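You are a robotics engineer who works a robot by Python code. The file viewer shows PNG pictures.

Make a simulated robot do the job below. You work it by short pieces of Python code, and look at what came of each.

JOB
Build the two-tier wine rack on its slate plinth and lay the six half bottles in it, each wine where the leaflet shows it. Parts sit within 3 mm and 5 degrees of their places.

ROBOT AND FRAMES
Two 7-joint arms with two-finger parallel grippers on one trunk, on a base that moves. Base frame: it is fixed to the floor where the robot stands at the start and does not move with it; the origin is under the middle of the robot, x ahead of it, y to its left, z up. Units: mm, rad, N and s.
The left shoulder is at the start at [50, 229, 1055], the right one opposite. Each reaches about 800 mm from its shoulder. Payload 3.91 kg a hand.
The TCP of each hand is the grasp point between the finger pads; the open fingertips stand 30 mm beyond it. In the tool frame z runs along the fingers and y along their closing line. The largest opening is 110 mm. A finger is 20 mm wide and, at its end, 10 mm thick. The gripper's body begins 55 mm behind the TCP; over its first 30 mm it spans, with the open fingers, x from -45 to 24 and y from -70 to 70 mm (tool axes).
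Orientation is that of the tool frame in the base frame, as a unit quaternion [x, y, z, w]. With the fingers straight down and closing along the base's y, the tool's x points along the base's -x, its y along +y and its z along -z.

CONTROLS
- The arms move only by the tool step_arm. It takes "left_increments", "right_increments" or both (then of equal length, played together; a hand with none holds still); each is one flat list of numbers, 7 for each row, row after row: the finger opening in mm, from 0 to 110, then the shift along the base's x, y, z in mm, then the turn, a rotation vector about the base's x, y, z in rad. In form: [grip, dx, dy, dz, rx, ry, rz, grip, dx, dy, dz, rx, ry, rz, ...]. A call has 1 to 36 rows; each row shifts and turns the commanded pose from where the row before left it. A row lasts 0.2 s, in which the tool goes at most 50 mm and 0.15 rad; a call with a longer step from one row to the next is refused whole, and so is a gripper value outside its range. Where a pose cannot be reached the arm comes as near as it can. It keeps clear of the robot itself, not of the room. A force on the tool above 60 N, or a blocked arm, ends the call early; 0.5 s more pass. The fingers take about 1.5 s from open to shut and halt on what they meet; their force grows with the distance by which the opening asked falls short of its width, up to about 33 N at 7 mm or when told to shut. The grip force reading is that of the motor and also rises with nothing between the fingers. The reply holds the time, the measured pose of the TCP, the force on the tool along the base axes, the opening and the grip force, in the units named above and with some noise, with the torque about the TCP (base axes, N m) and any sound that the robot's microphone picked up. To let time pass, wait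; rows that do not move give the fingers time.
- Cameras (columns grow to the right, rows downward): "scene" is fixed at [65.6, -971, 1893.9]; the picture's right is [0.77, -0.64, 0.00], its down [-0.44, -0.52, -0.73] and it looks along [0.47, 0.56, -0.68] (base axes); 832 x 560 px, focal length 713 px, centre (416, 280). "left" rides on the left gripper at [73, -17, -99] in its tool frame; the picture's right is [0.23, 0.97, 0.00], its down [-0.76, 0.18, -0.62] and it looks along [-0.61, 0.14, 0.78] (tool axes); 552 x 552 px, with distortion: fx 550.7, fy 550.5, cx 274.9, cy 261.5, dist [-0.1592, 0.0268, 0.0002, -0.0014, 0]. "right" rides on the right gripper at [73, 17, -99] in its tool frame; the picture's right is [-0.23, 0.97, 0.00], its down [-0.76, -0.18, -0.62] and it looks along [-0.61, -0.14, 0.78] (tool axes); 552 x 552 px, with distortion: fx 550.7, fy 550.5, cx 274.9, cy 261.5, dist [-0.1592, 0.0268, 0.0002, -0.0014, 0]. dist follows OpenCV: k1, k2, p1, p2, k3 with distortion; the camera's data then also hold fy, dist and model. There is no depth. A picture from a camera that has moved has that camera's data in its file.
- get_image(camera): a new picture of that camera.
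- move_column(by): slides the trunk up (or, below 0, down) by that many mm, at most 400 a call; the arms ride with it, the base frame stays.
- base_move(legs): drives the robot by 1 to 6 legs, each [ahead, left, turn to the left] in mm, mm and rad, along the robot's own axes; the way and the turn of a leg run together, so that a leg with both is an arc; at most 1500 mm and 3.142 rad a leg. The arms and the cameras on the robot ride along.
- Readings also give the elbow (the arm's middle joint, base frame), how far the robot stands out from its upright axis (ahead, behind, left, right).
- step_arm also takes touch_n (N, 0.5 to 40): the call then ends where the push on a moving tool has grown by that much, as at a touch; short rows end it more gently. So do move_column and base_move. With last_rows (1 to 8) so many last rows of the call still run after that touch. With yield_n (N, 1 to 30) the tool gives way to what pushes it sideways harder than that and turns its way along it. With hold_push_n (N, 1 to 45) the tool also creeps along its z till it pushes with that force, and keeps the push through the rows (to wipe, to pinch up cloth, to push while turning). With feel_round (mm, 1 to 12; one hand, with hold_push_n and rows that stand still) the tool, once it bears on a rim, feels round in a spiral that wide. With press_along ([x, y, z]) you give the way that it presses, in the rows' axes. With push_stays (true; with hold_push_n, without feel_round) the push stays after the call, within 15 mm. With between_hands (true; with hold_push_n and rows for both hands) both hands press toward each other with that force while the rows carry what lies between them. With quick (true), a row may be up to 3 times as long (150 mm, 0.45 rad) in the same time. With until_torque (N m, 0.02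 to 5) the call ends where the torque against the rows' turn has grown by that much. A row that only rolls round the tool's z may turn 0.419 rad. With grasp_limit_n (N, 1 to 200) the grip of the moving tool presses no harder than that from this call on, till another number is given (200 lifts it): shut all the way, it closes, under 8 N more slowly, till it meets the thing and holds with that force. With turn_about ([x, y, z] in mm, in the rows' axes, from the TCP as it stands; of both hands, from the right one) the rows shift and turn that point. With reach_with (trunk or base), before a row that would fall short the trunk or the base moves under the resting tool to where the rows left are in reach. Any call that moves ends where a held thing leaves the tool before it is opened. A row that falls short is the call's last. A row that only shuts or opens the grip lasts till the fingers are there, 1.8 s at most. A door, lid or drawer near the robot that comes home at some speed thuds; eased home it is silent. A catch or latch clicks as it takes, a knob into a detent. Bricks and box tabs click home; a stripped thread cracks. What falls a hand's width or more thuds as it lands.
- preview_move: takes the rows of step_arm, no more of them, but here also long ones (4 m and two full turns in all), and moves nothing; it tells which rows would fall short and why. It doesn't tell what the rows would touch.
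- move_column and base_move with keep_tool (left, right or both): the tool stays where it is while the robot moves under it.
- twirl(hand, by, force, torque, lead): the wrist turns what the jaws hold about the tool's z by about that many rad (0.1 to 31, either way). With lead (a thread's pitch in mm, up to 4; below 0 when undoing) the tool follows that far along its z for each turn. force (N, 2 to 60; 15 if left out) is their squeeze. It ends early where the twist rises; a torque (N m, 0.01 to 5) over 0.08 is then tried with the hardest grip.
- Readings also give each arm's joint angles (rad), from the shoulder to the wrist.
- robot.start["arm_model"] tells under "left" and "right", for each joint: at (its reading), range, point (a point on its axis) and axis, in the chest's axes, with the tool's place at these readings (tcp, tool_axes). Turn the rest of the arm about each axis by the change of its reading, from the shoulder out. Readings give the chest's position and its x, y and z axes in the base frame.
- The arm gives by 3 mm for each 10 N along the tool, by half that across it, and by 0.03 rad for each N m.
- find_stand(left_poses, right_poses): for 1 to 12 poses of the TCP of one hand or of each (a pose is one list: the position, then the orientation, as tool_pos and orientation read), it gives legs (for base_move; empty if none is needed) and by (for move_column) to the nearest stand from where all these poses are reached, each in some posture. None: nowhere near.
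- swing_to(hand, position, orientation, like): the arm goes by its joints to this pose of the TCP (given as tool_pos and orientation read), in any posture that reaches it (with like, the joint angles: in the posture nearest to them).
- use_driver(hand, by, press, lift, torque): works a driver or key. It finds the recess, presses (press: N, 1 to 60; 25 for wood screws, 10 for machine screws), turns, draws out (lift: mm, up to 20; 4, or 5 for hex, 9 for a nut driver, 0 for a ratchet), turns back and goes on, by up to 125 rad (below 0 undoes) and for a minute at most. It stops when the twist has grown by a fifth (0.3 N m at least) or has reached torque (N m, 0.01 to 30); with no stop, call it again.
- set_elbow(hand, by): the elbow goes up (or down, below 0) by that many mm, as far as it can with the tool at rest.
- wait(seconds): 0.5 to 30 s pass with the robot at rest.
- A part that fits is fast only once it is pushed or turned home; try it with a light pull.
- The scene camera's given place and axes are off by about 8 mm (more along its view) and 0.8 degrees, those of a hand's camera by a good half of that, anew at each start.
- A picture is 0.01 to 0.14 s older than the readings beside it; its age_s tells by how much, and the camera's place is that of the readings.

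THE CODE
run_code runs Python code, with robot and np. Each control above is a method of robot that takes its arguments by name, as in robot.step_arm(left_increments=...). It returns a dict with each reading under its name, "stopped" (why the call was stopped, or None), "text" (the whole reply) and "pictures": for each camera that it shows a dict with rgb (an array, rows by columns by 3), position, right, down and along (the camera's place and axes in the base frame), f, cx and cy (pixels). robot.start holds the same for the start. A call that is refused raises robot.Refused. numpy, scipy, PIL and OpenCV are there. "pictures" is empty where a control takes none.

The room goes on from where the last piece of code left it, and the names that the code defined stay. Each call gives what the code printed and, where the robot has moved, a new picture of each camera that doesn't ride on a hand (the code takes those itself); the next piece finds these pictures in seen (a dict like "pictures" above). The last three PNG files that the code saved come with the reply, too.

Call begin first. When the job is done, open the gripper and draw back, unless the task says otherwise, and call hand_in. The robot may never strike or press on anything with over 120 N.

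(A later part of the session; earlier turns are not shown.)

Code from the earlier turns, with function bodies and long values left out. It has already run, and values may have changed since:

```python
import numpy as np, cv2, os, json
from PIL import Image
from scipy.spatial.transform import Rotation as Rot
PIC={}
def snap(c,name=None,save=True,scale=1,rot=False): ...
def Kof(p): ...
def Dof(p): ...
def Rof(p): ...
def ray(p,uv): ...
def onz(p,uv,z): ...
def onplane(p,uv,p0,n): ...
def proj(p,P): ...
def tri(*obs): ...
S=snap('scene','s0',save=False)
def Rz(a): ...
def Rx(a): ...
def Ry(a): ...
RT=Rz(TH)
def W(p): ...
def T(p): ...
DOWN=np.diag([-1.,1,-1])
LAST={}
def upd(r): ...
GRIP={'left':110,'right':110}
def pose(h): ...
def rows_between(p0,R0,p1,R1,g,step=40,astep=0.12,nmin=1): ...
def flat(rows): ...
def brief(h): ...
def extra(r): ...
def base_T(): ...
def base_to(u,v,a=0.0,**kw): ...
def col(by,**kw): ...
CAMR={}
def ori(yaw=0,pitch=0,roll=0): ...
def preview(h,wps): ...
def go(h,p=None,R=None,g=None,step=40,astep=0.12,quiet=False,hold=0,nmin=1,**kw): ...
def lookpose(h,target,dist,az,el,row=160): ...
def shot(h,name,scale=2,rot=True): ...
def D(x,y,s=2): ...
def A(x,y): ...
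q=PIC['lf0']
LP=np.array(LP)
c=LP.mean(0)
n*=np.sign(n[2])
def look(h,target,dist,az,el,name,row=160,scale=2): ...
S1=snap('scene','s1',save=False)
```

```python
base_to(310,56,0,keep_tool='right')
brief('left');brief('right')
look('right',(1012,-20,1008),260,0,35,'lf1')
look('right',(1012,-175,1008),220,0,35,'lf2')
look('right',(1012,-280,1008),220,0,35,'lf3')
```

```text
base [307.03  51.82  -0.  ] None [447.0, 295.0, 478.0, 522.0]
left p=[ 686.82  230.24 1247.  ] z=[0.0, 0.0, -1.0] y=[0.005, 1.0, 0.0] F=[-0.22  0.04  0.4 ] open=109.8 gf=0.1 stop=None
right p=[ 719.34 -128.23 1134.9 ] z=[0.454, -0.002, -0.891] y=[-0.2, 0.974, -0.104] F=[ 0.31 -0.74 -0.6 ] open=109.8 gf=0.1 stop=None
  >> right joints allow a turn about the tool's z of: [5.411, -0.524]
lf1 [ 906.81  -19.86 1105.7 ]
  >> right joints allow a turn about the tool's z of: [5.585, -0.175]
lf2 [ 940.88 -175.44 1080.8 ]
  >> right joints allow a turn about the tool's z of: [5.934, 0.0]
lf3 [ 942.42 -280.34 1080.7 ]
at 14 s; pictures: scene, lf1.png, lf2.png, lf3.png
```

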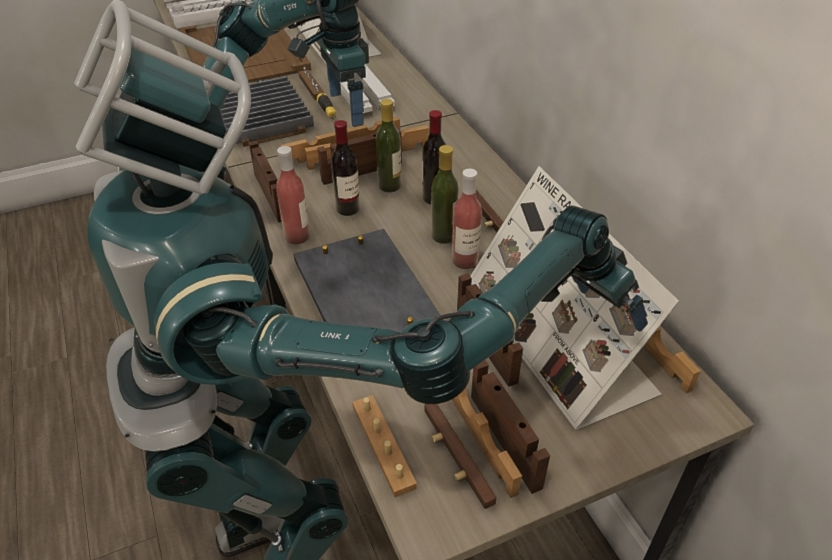

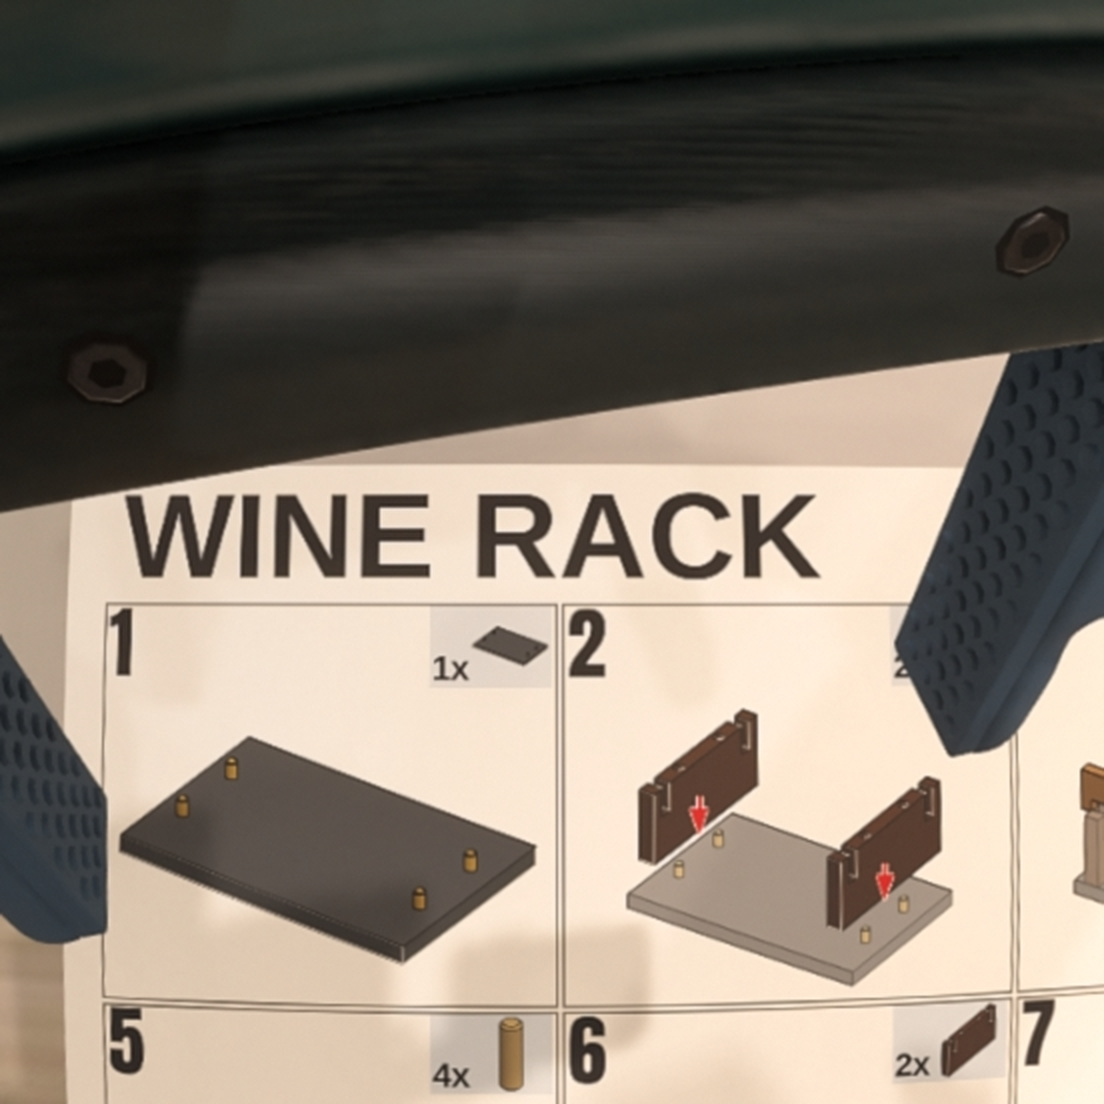

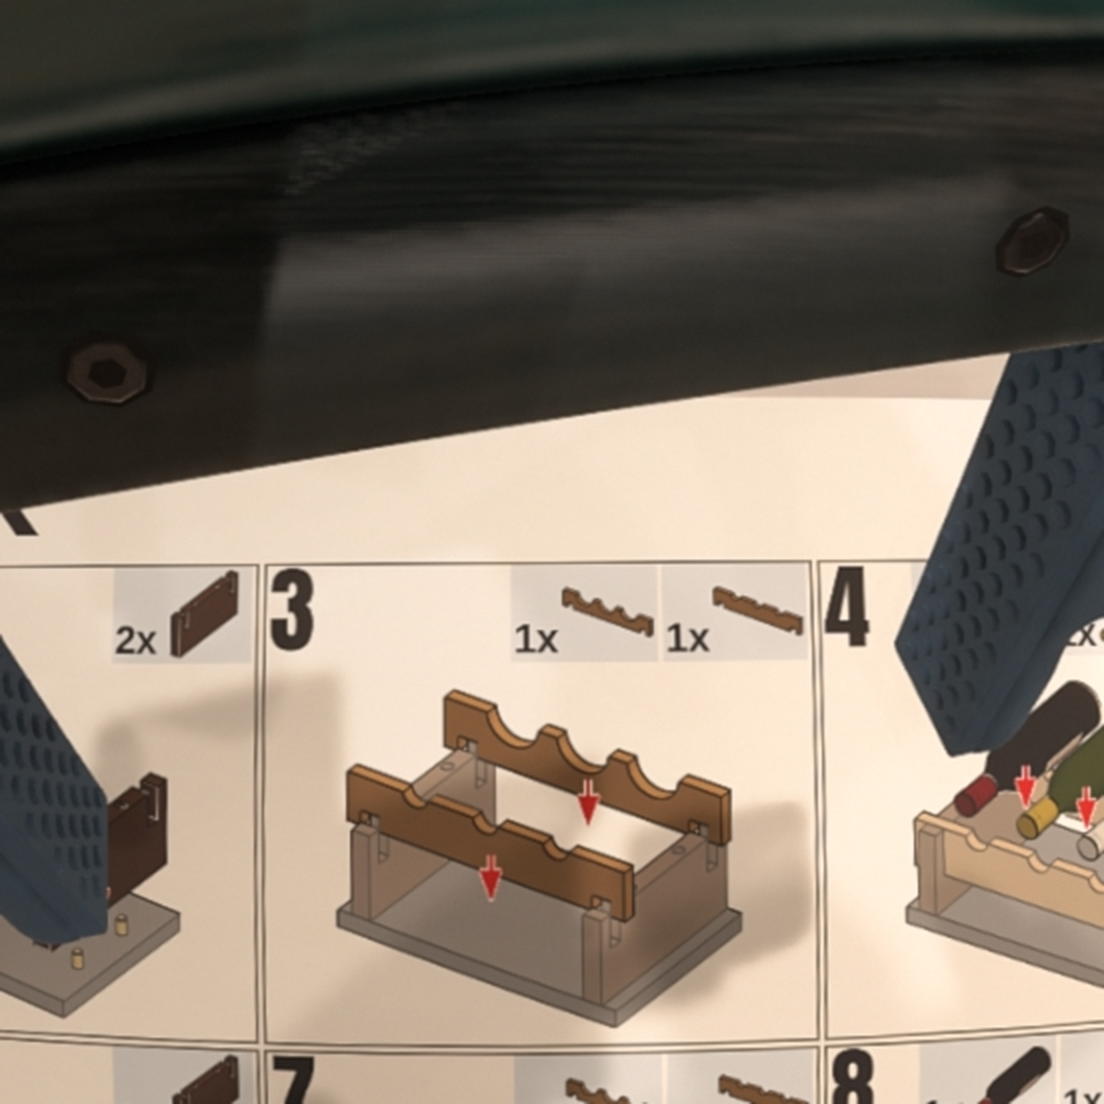

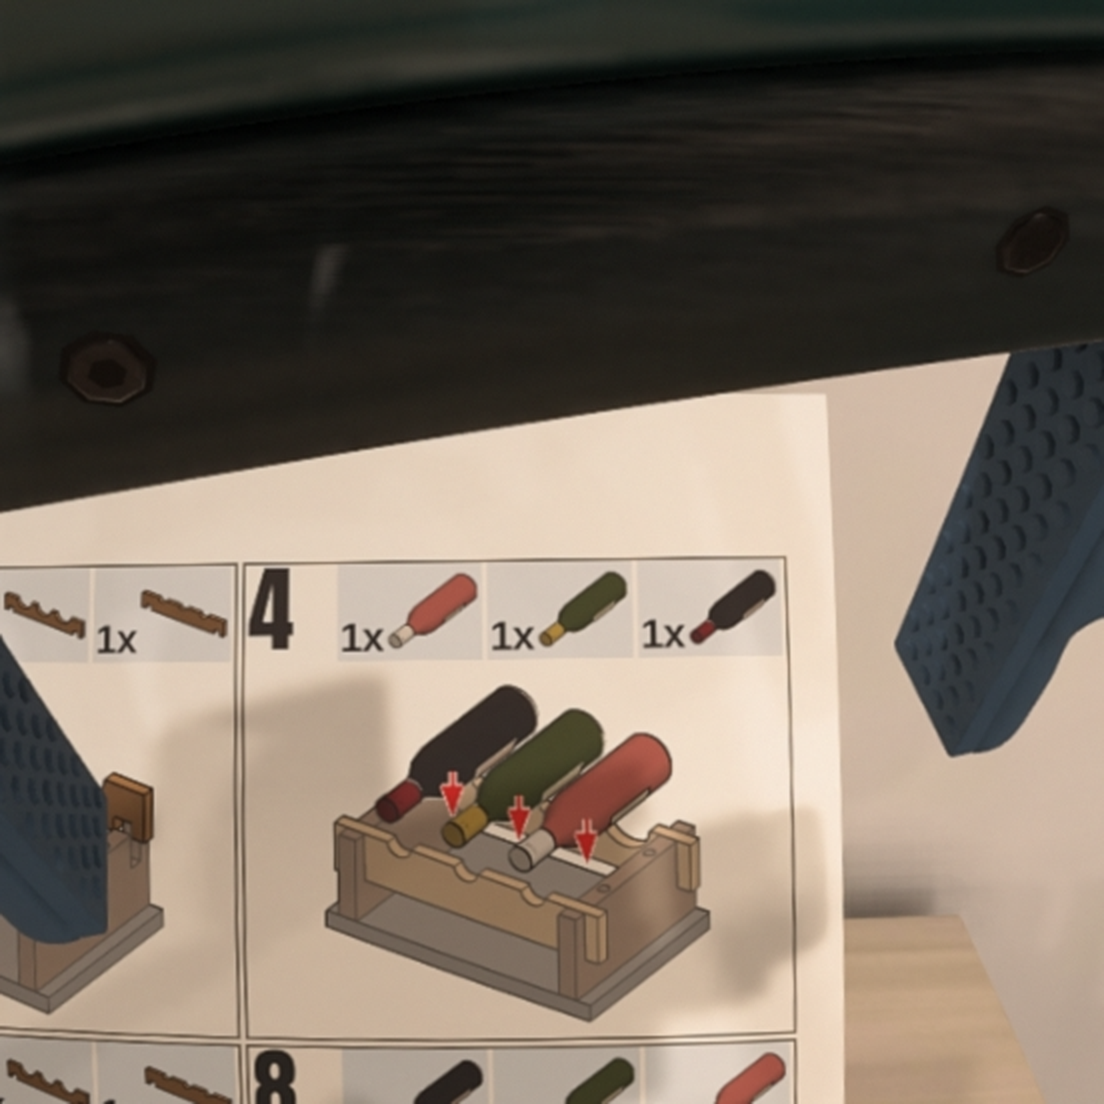

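```python
look('right',(968,-270,930),220,0,35,'lf4')
look('right',(968,-120,930),260,0,35,'lf5')
look('right',(968,30,930),220,0,35,'lf6')
```

```text
>> right joints allow a turn about the tool's z of: [5.76, -0.175]
lf4 [ 896.08 -268.85 1004.9 ]
  >> right joints allow a turn about the tool's z of: [5.411, -0.698]
lf5 [ 864.49 -120.25 1025.8 ]
  >> right joints allow a turn about the tool's z of: [5.585, -0.698]
lf6 [ 898.43   32.11 1001.8 ]
at 18 s; pictures: scene, lf4.png, lf5.png, lf6.png
```

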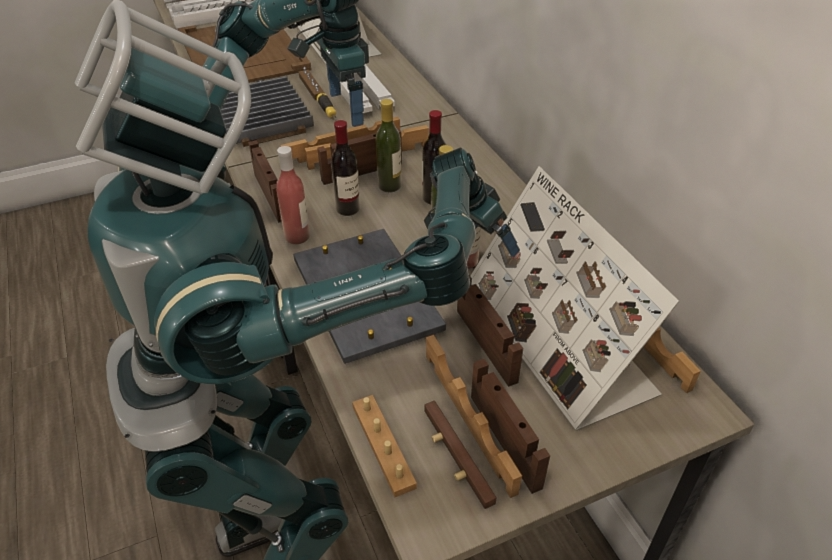

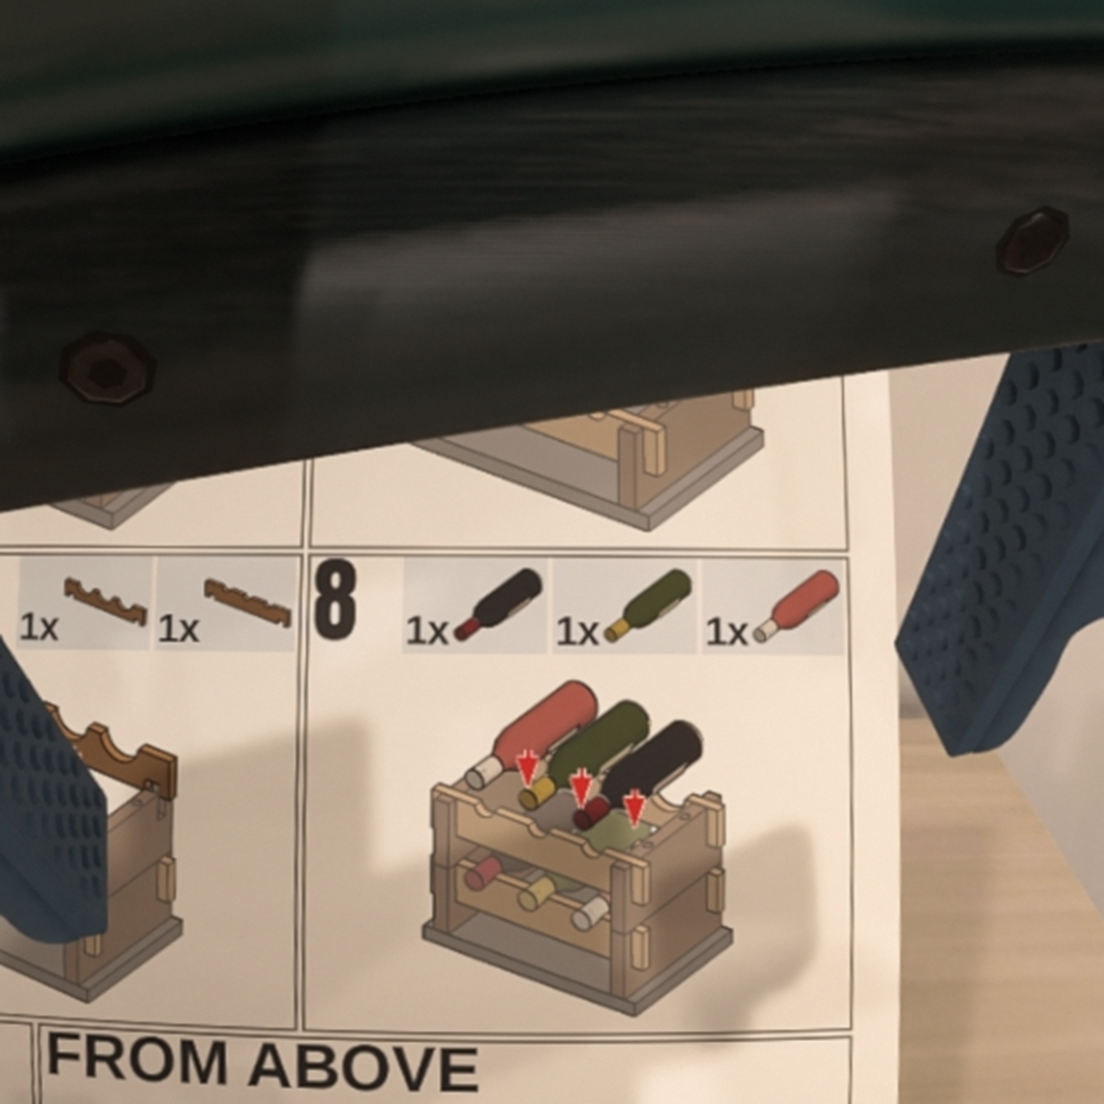

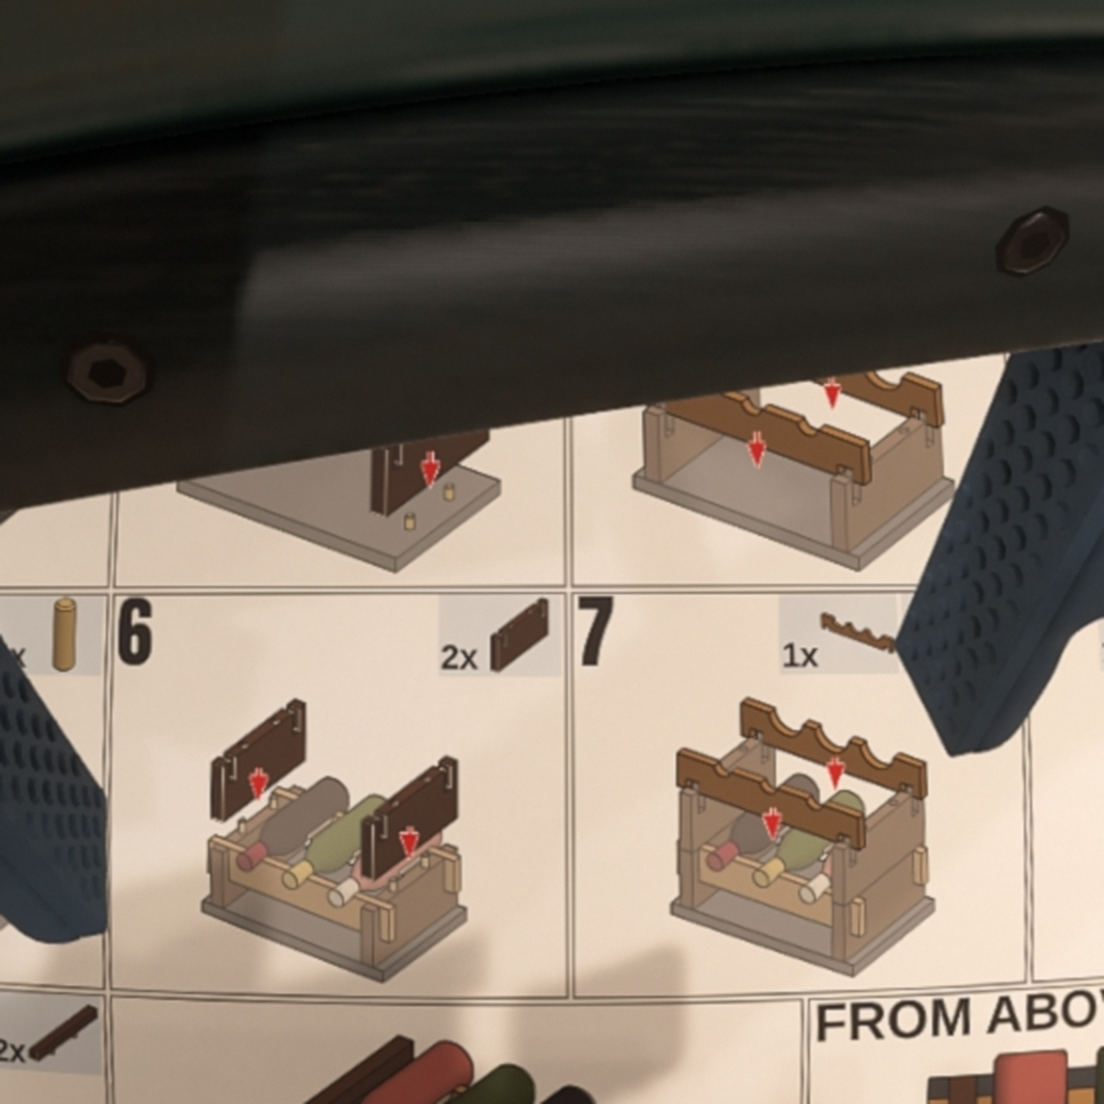

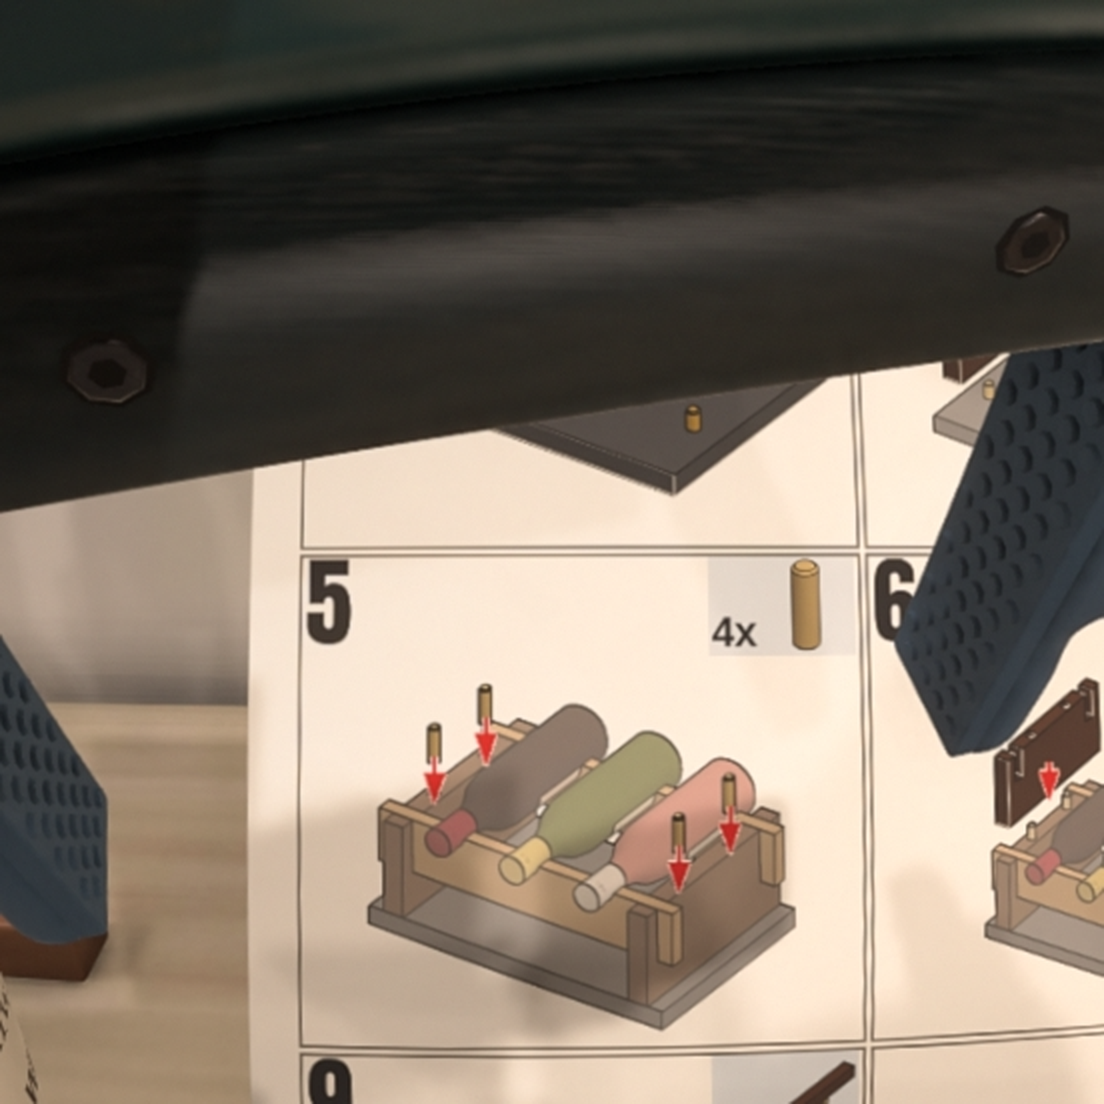

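```python
look('right',(925,15,855),270,0,55,'lf7')
look('right',(925,-100,855),270,0,55,'lf8')
look('right',(925,-235,855),270,0,55,'lf9')
```

```text
>> right joints allow a turn about the tool's z of: [5.411, -0.524]
lf7 [853.96  14.42 991.  ]
  >> right joints allow a turn about the tool's z of: [5.411, -0.524]
lf8 [854.43 -98.88 987.5 ]
  >> right joints allow a turn about the tool's z of: [5.76, -0.175]
lf9 [ 856.84 -233.45  989.9 ]
at 22 s; pictures: scene, lf7.png, lf8.png, lf9.png
```

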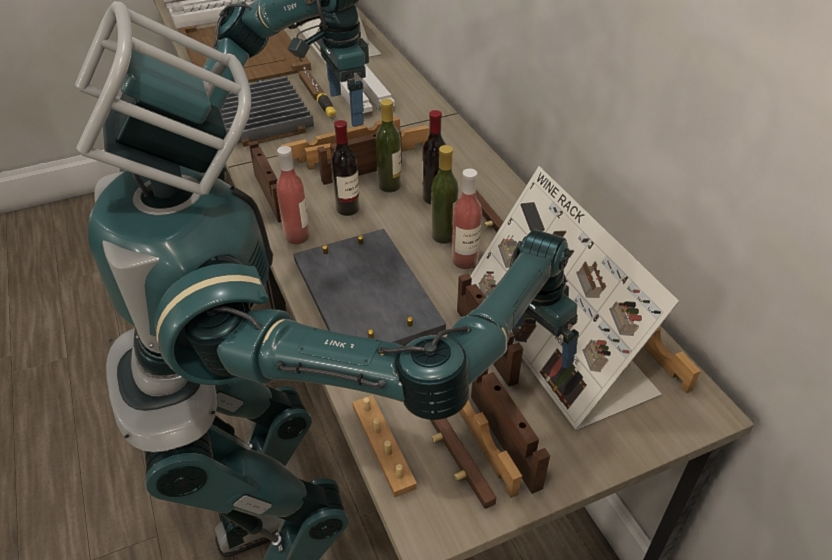

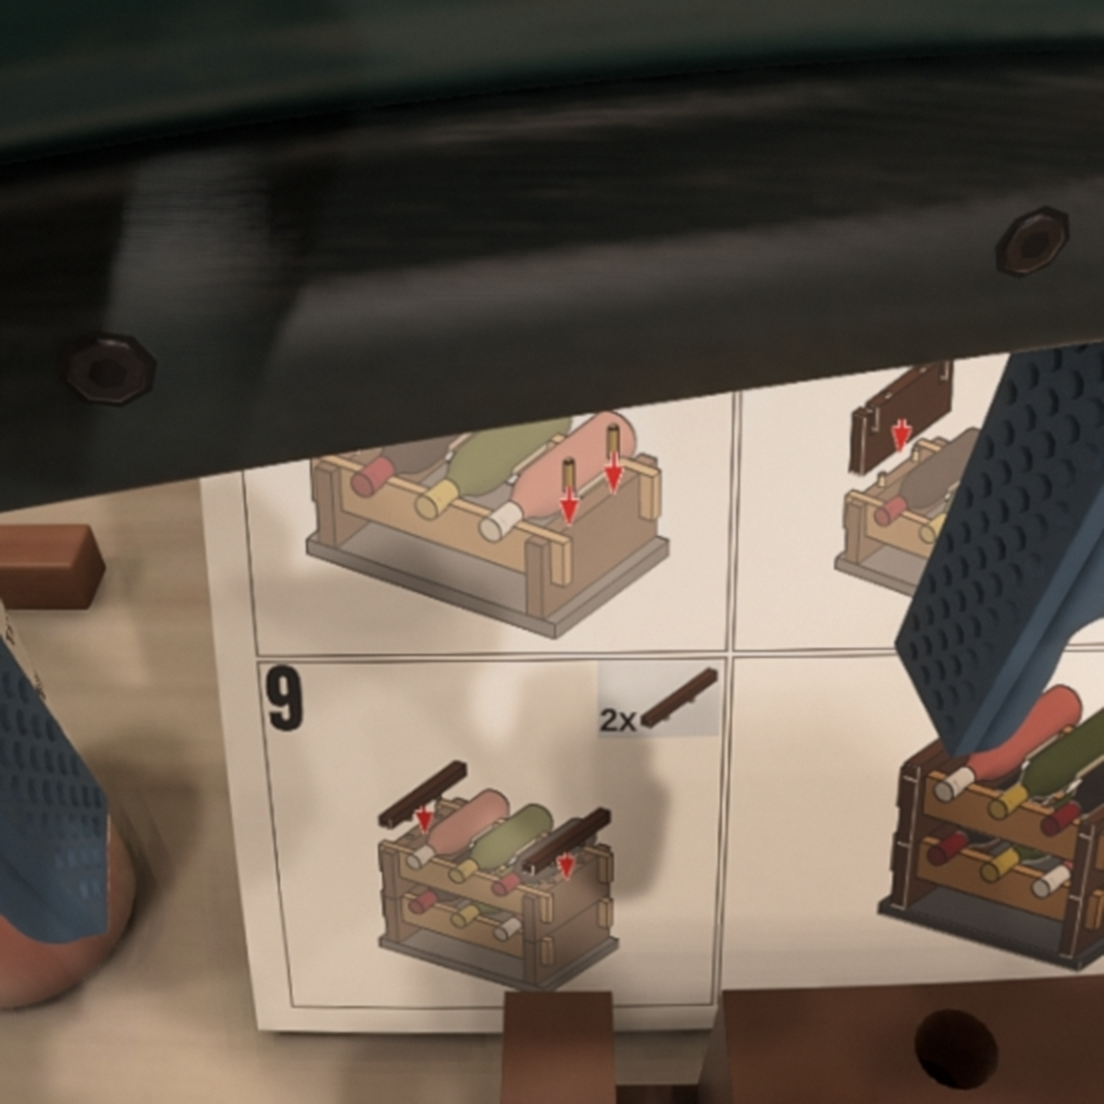

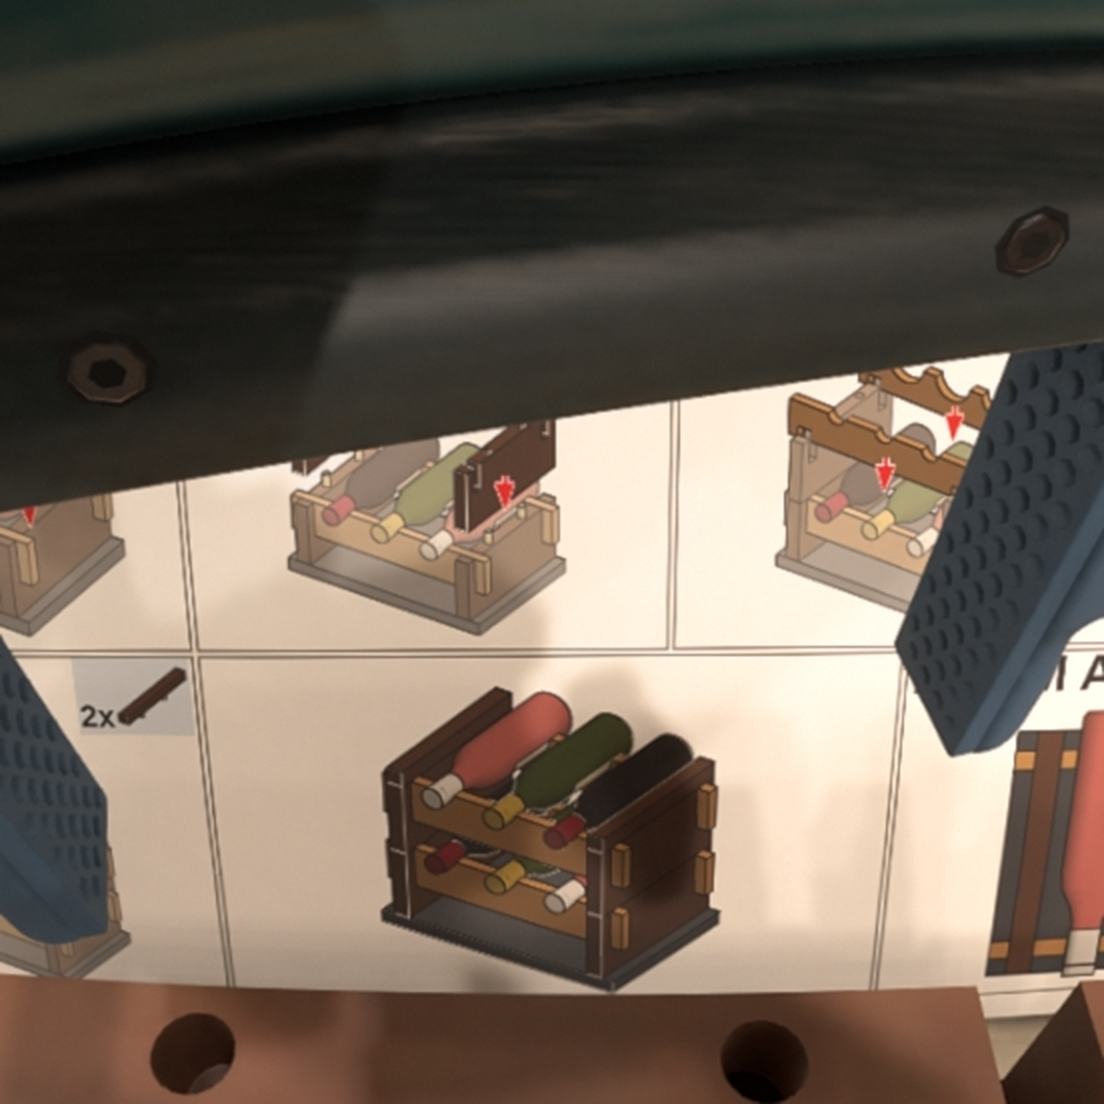

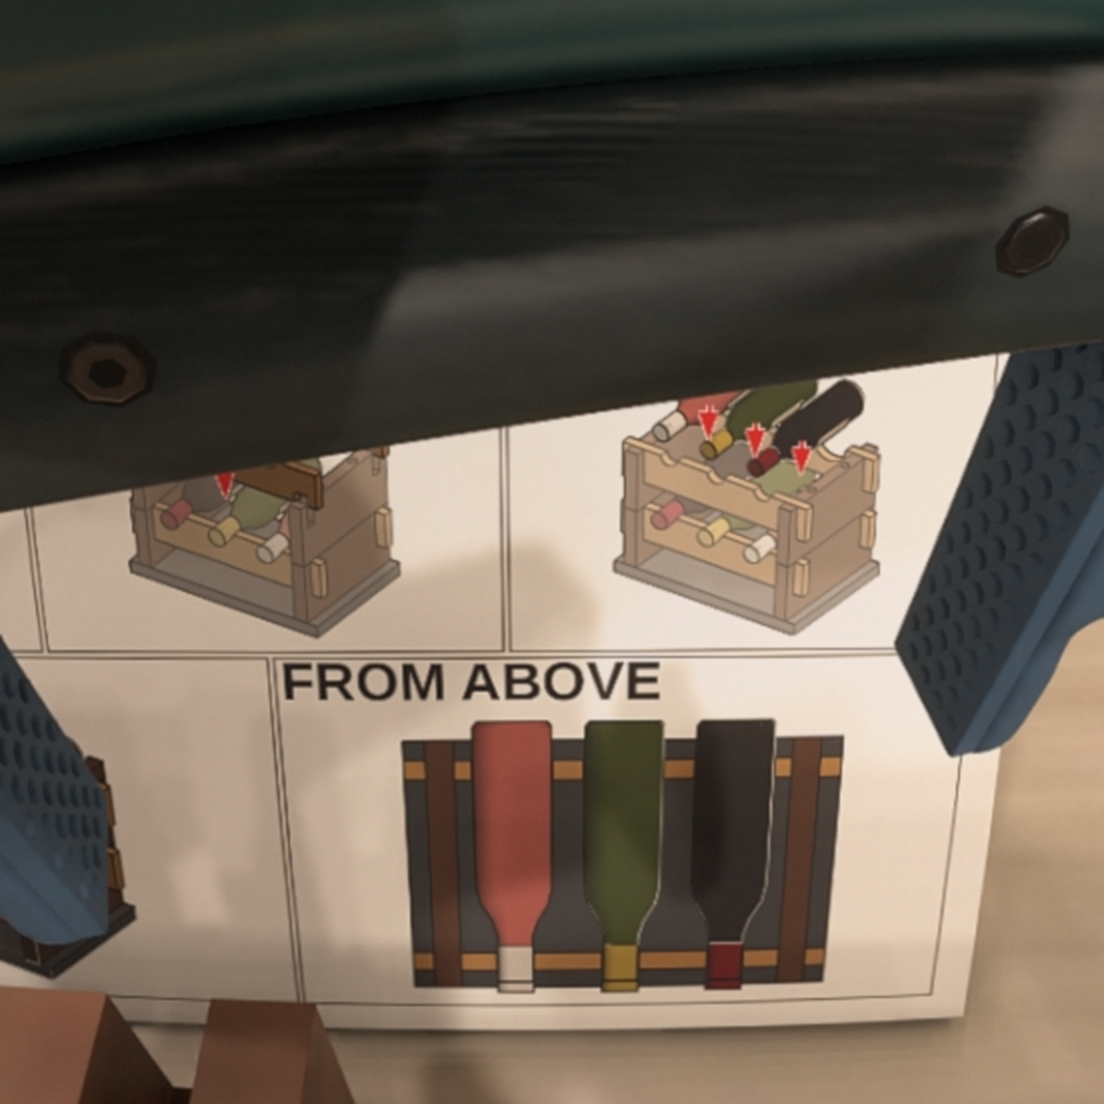

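```python
go('right',(700,-100,1100),ori(0,0))
def campose(h):
    p=robot.get_image(camera=h)['pictures'][h]
    R=Rof(p)@CAMR[h].T; u_,s_,v_=np.linalg.svd(R);R=u_@v_
    cp=np.array([73,-17 if h=='left' else 17,-99.])
    return T(p['position']-R@cp),RT.T@R
acc=np.zeros(3)
for d in [(0,0,0),(0,0,0),(1,0,0),(1,0,0),(0,3,0),(0,0,5),(20,0,0),(-20,0,0),(0,30,0),(0,-30,0),(0,0,-30),(0,0,30),(0,0,0)]:
    acc+=d
    upd(robot.step_arm(right_increments=[110,*W(d),0,0,0]))
    a,Ra=pose('right'); b,Rb=campose('right')
    print(d,a-acc,b-acc,np.degrees(Rot.from_matrix(Ra@DOWN.T).as_rotvec()),np.degrees(Rot.from_matrix(Rb@DOWN.T).as_rotvec()))
```

```text
>> right joints allow a turn about the tool's z of: [5.411, -1.047]
right p=[ 700.12 -101.64 1099.9 ] z=[0.003, -0.008, -1.0] y=[-0.001, 1.0, -0.008] F=[-0.11 -0.34  0.3 ] open=109.8 gf=0.2 stop=None
   err [ 0.12 -1.64 -0.1 ] [-0.44 -0.18  0.07]
(0, 0, 0) [ 700.44 -101.65 1099.9 ] [ 701.43 -102.21 1100.66] [-0.34 -0.05 -0.04] [-0.26 -0.22  0.13]
(0, 0, 0) [ 700.66 -101.7  1099.8 ] [ 701.65 -102.3  1100.43] [-0.34 -0.05  0.07] [-0.25 -0.2   0.16]
(1, 0, 0) [ 700.39 -100.97 1100.  ] [ 700.1  -101.23 1099.9 ] [-0.34 -0.05  0.07] [-0.24 -0.18  0.28]
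(1, 0, 0) [ 700.13 -102.11 1100.  ] [ 701.28 -101.26 1099.88] [-0.34 -0.05  0.07] [-0.28 -0.15  0.23]
(0, 3, 0) [ 700.43 -100.66 1100.6 ] [ 700.9  -102.12 1099.87] [-0.34 -0.05  0.07] [-0.31 -0.14  0.14]
(0, 0, 5) [ 699.17 -100.6  1101.2 ] [ 700.29 -100.17 1099.28] [-0.34 -0.05  0.07] [-0.25 -0.16  0.1 ]
(20, 0, 0) [ 700.08 -101.06 1100.2 ] [ 701.1  -100.68 1101.08] [-0.36  0.07  0.07] [-0.3   0.01  0.27]
(-20, 0, 0) [ 700.14 -101.47 1100.1 ] [ 701.61 -102.02 1100.3 ] [-0.32 -0.16 -0.04] [-0.16 -0.27  0.16]
(0, 30, 0) [ 700.96 -101.12 1101.5 ] [ 701.85 -101.96 1101.36] [-0.45 -0.06  0.19] [-0.25 -0.06  0.1 ]
(0, -30, 0) [ 699.77 -101.27 1101.9 ] [ 701.09 -102.16 1101.61] [-0.23 -0.03  0.19] [-0.21 -0.19  0.21]
(0, 0, -30) [ 699.07 -101.36 1101.4 ] [ 699.8  -102.89 1101.  ] [-0.36  0.07  0.19] [-0.29 -0.16  0.27]
(0, 0, 30) [ 699.22 -101.52 1101.3 ] [ 701.03 -101.11 1099.85] [-0.24  0.08  0.19] [-0.27 -0.13  0.12]
(0, 0, 0) [ 699.17 -101.33 1101.4 ] [ 701.08 -100.92 1099.96] [-0.36  0.07  0.19] [-0.3  -0.13  0.14]
at 31 s; pictures: scene
```

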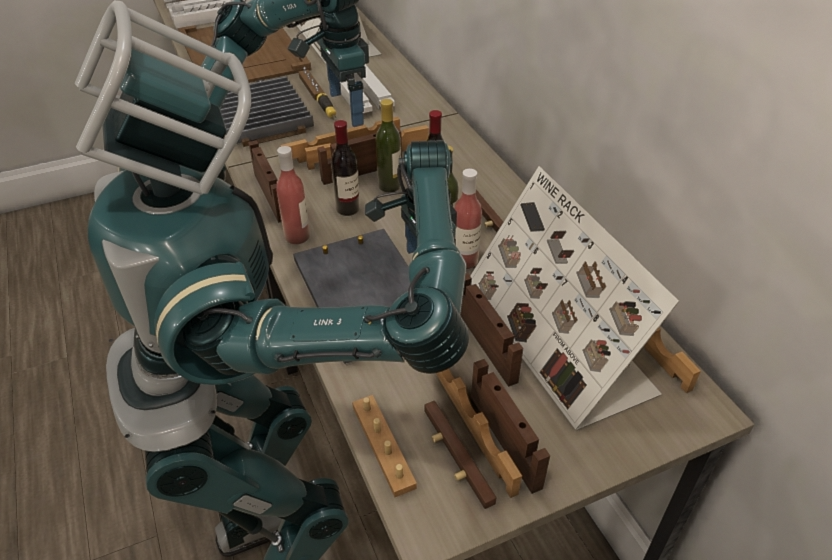

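```python
import time,datetime
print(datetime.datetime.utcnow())
CMD={}
def orth(R):
    u_,s_,v_=np.linalg.svd(R);return u_@v_
def sync(h):
    a,Ra=pose(h); b,Rb=campose(h); CMD[h]=((a+b)/2,orth(Ra+Rb))
sync('left');sync('right')
def extra(r):
    known=('time','left_','right_','trunk travel','robot x','stands out','chest ','right joints allow','left joints allow')
    L=[l for l in r['text'].split('\n') if not l.startswith(known)]
    if L: print('  >>',' | '.join(L))
def rowsfor(h,wps,step=40,astep=0.12,nmin=1,g=None):
    p,R=CMD[h];rows=[];ends=[]
    for q,Q in wps:
        q=p if q is None else np.array(q,float); Q=R if Q is None else Q
        rows+=rows_between(p,R,q,Q,GRIP[h] if g is None else g,step,astep,nmin);p,R=q,Q
    return rows,p,R
def preview(h,wps):
    rows,p,R=rowsfor(h,wps,step=80,astep=0.25)
    return robot.preview_move(**{h+'_increments':flat(rows[:36])})
def reach(h,wps):
    t=preview(h,wps)['text']
    ok='every row' in t
    if not ok: print('UNREACH',t)
    return ok
def path(h,wps,g=None,step=40,astep=0.12,quiet=False,hold=0,nmin=1,check=True,**kw):
    if check and not reach(h,wps): raise RuntimeError('unreachable')
    if g is not None: GRIP[h]=g
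    rows,p,R=rowsfor(h,wps,step,astep,nmin); rows+=[[GRIP[h],0,0,0,0,0,0]]*hold
    for i in range(0,len(rows),36):
        r=upd(robot.step_arm(**{h+'_increments':flat(rows[i:i+36])},**kw)); extra(r)
        if r['stopped']: break
    q,Q=pose(h); e=q-p; ea=np.degrees(Rot.from_matrix(Q@R.T).as_rotvec())
    CMD[h]=(p,R)
    special=any(k in kw for k in ('yield_n','hold_push_n','feel_round'))
    if r['stopped'] or special or np.linalg.norm(e)>6 or np.linalg.norm(ea)>2.5:
        sync(h)
        if not (special or 'touch_n' in kw): print('RESYNC',r['stopped'],e,ea)
    if not quiet: brief(h); print('   err',e,ea)
    return r
def go(h,p=None,R=None,**kw): return path(h,[(p,R)],**kw)
def rel(h,d,**kw): return go(h,CMD[h][0]+np.array(d,float),**kw)
def shot(h,name,scale=2,rot=True,save=True):
    p=snap(h,name,save=False); p['hand']=h
    p['tool']=pose(h); p['cmd']=CMD[h]; p['joints']=list(LAST[h+'_joint angles']); p['open']=LAST[h+'_opening']
    if save:
        im=Image.fromarray(p['rgb']).resize((552*scale,552*scale),Image.LANCZOS)
        if rot: im=im.rotate(180)
        im.save(name+'.png')
    return p
def viewpose(h,target,dist,R,uv=(275,150)):
    d=R@CAMR[h]@np.array([(uv[0]-275)/550,(uv[1]-261.5)/550,1.]); d/=np.linalg.norm(d)
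    cp=np.array([73,-17 if h=='left' else 17,-99.])
    return np.array(target,float)-d*dist-R@cp
def sheet(names,fn='a.png',cols=4,sz=400,crop=None):
    rows=(len(names)+cols-1)//cols; im=Image.new('RGB',(cols*sz,rows*sz))
    for i,n in enumerate(names):
        im.paste(Image.fromarray(PIC[n]['rgb']).rotate(180).resize((sz,sz),Image.LANCZOS),((i%cols)*sz,(i//cols)*sz))
    im.save(fn)
# left hand out of the way
go('left',(560,480,1250),ori(0,0))
PC=np.array([682,150,830.]); PR=np.array([682,5,830.])
views=[(PC,480,ori(0,-15)),(PR,300,ori(0,0)),(PR,220,ori(0,-20)),(PR,260,ori(45,-10)),(PR,260,ori(-45,-10)),(PR,260,ori(-90,0)),(PR,220,ori(-90,-25)),(PC,480,ori(-90,-20))]
for t,d,R in views: print(viewpose('right',t,d,R),reach('right',[(viewpose('right',t,d,R),R)]))
```

```text
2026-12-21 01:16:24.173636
UNREACH left hand would fall short: row 3, 4 (row 3: joint 1, 6 at its end (1 is at the shoulder); short by 35.0 mm and 0.0 rad; another posture of the arm reaches the last pose; with reach_with the robot looks for a place from which the rows are in reach)
Traceback (most recent call last):
  File "code15", line 63, in <module>
    go('left',(560,480,1250),ori(0,0))
    ~~^^^^^^^^^^^^^^^^^^^^^^^^^^^^^^^^
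  File "code15", line 43, in go
    def go(h,p=None,R=None,**kw): return path(h,[(p,R)],**kw)
                                         ~~~~^^^^^^^^^^^^^^^^
  File "code15", line 29, in path
    if check and not reach(h,wps): raise RuntimeError('unreachable')
                                   ^^^^^^^^^^^^^^^^^^^^^^^^^^^^^^^^^
RuntimeError: unreachable
at 31 s; pictures: scene
```

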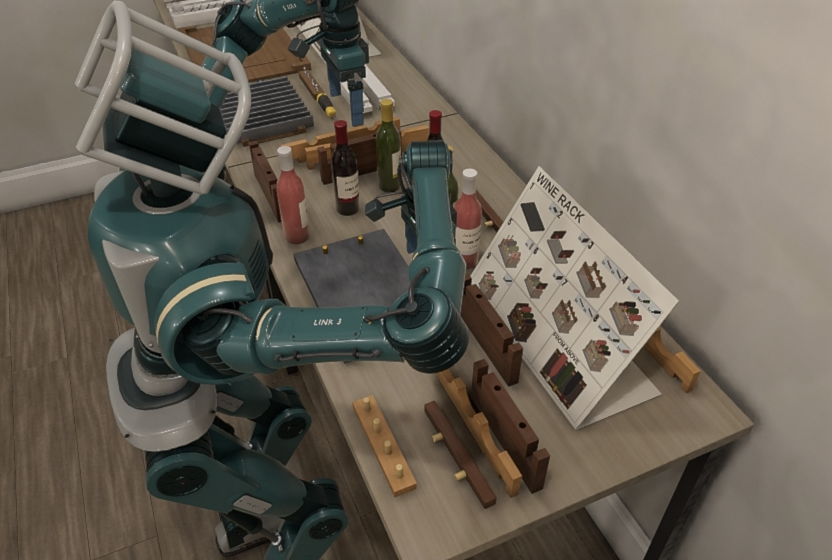

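```python
def viewpose(h,target,dist,R,uv=(275,150)):
    d=R@CAMR[h]@np.array([(uv[0]-275)/550,(uv[1]-261.5)/550,1.]); d/=np.linalg.norm(d)
    cp=np.array([73,-17 if h=='left' else 17,-99.])
    return np.array(target,float)-d*dist-R@cp
def sheet(names,fn='a.png',cols=4,sz=400,crop=None):
    rows=(len(names)+cols-1)//cols; im=Image.new('RGB',(cols*sz,rows*sz))
    for i,n in enumerate(names):
        im.paste(Image.fromarray(PIC[n]['rgb']).rotate(180).resize((sz,sz),Image.LANCZOS),((i%cols)*sz,(i//cols)*sz))
    im.save(fn)
def col(by,**kw):
    r=upd(robot.move_column(by=float(by),**kw)); extra(r); print('chest',LAST['chest position'],LAST['trunk travel left (down, up)'],r['stopped']); sync('left');sync('right'); return r
_base_to=base_to
def base_to(*a,**k):
    r=_base_to(*a,**k); sync('left');sync('right'); return r
col(100)
go('left',(640,480,1250),ori(0,0))
PC=np.array([682,150,830.]); PR=np.array([682,5,830.])
views=[(PC,480,ori(0,-15)),(PR,300,ori(0,0)),(PR,220,ori(0,-20)),(PR,260,ori(45,-10)),(PR,260,ori(-45,-10)),(PR,260,ori(-90,0)),(PR,220,ori(-90,-25)),(PC,480,ori(-90,-20))]
for t,d,R in views: print(viewpose('right',t,d,R),reach('right',[(viewpose('right',t,d,R),R)]))
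```

```text
chest [312.1, -30.5, 1246.7] [-469.0, 34.0] None
left p=[ 639.71  479.5  1252.2 ] z=[-0.002, -0.002, -1.0] y=[0.005, 1.0, -0.002] F=[-0.81 -0.44 -0.5 ] open=109.8 gf=0.0 stop=None
   err [-0.29 -0.5   2.2 ] [-0.13  0.1  -0.28]
[ 633.    182.72 1183.57] True
[622.6   19.08 998.4 ] True
[692.57  10.79 929.48] True
[662.2   -0.75 967.98] True
[676.25  24.8  967.98] True
[691.93  46.75 962.75] True
[687.79 -14.2  928.18] True
[ 714.72  168.   1186.5 ] True
at 34 s; pictures: scene
```

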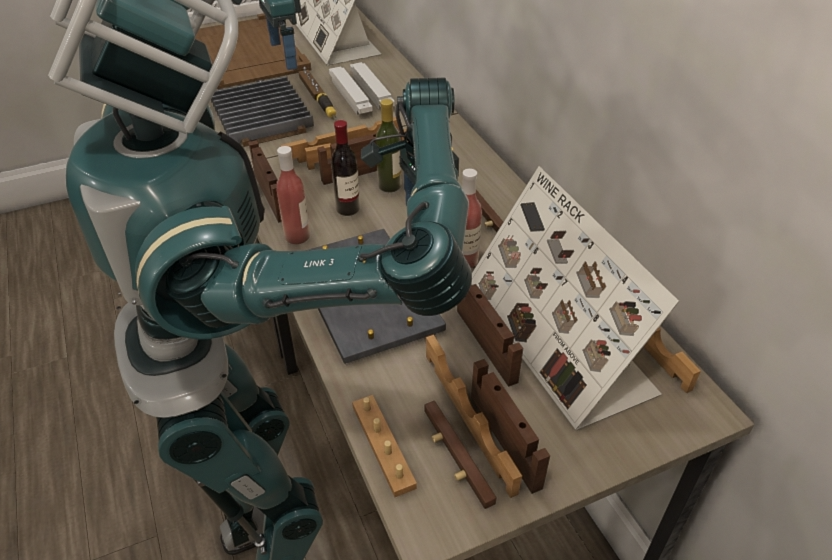

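```python
views=[(PC,480,ori(0,-15)),(PR,300,ori(0,0)),(PR,230,ori(0,-20)),(PR,260,ori(40,-10)),(PR,260,ori(-45,-10)),(PR,260,ori(-90,0)),(PR,230,ori(-90,-25)),(PC,480,ori(-90,-20)),
(PR,300,ori(-135,-20)),(PR,240,ori(-180,-25)),(PR,260,ori(-180,0)),(PC,480,ori(-180,-25)),(PR,260,ori(-225,-20)),(PR,240,ori(-270,-20)),(PR,300,ori(-270,0)),(PR,260,ori(-180,-10,15))]
CALR=[]
for i,(t,d,R) in enumerate(views):
    p=viewpose('right',t,d,R)
    if not reach('right',[(p,R)]): continue
    go('right',p,R,quiet=True); shot('right',f'cr{i}',save=False); CALR.append(f'cr{i}'); print(i,p,LAST['right_joint angles'])
sheet(CALR)
```

```text
0 [ 633.    182.72 1183.57] [1.922, -0.133, -1.569, 1.374, -0.955, 1.613, -1.63]
1 [622.6   19.08 998.4 ] [1.782, 0.326, -1.983, 2.124, -1.573, 1.171, -1.393]
2 [691.47  11.83 939.37] [1.546, 0.293, -1.96, 1.569, -1.237, 1.297, -1.981]
3 [661.78   1.   967.98] [1.655, 0.321, -1.979, 1.876, -1.475, 1.299, -2.342]
4 [676.25  24.8  967.98] [1.681, 0.374, -1.995, 1.871, -1.431, 1.068, -0.946]
5 [691.93  46.75 962.75] [1.745, 0.202, -2.054, 1.803, -1.494, 1.094, -0.033]
6 [688.83 -13.96 938.12] [1.616, 0.661, -2.093, 1.995, -1.614, 0.681, -0.293]
7 [ 714.72  168.   1186.5 ] [1.974, 0.112, -1.676, 1.546, -1.108, 1.182, -0.185]
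8 [ 690.7    -6.21 1008.56] [1.944, 0.504, -2.189, 2.185, -1.878, 0.812, 0.993]
9 [663.27  -2.86 948.07] [1.662, 0.323, -2.128, 2.213, -2.262, 1.283, 2.086]
10 [723.75  -4.93 962.75] [1.653, 0.374, -1.998, 1.778, -1.578, 1.164, 1.388]
11 [ 668.86  117.28 1186.71] [2.129, 0.066, -1.655, 1.894, -1.477, 1.459, 1.817]
12 [670.61   2.34 969.02] [1.798, 0.141, -2.124, 2.009, -1.761, 1.312, 2.663]
13 [674.14  13.37 949.25] [2.072, -0.271, -2.51, 1.742, -0.991, 0.902, 3.005]
14 [667.92 -54.4  998.4 ] [2.255, 0.19, -2.559, 2.101, -1.134, 0.62, 2.889]
15 [700.4   29.76 966.06] [1.934, -0.054, -2.271, 1.78, -1.454, 1.103, 1.709]
at 66 s; pictures: scene, a.png
```

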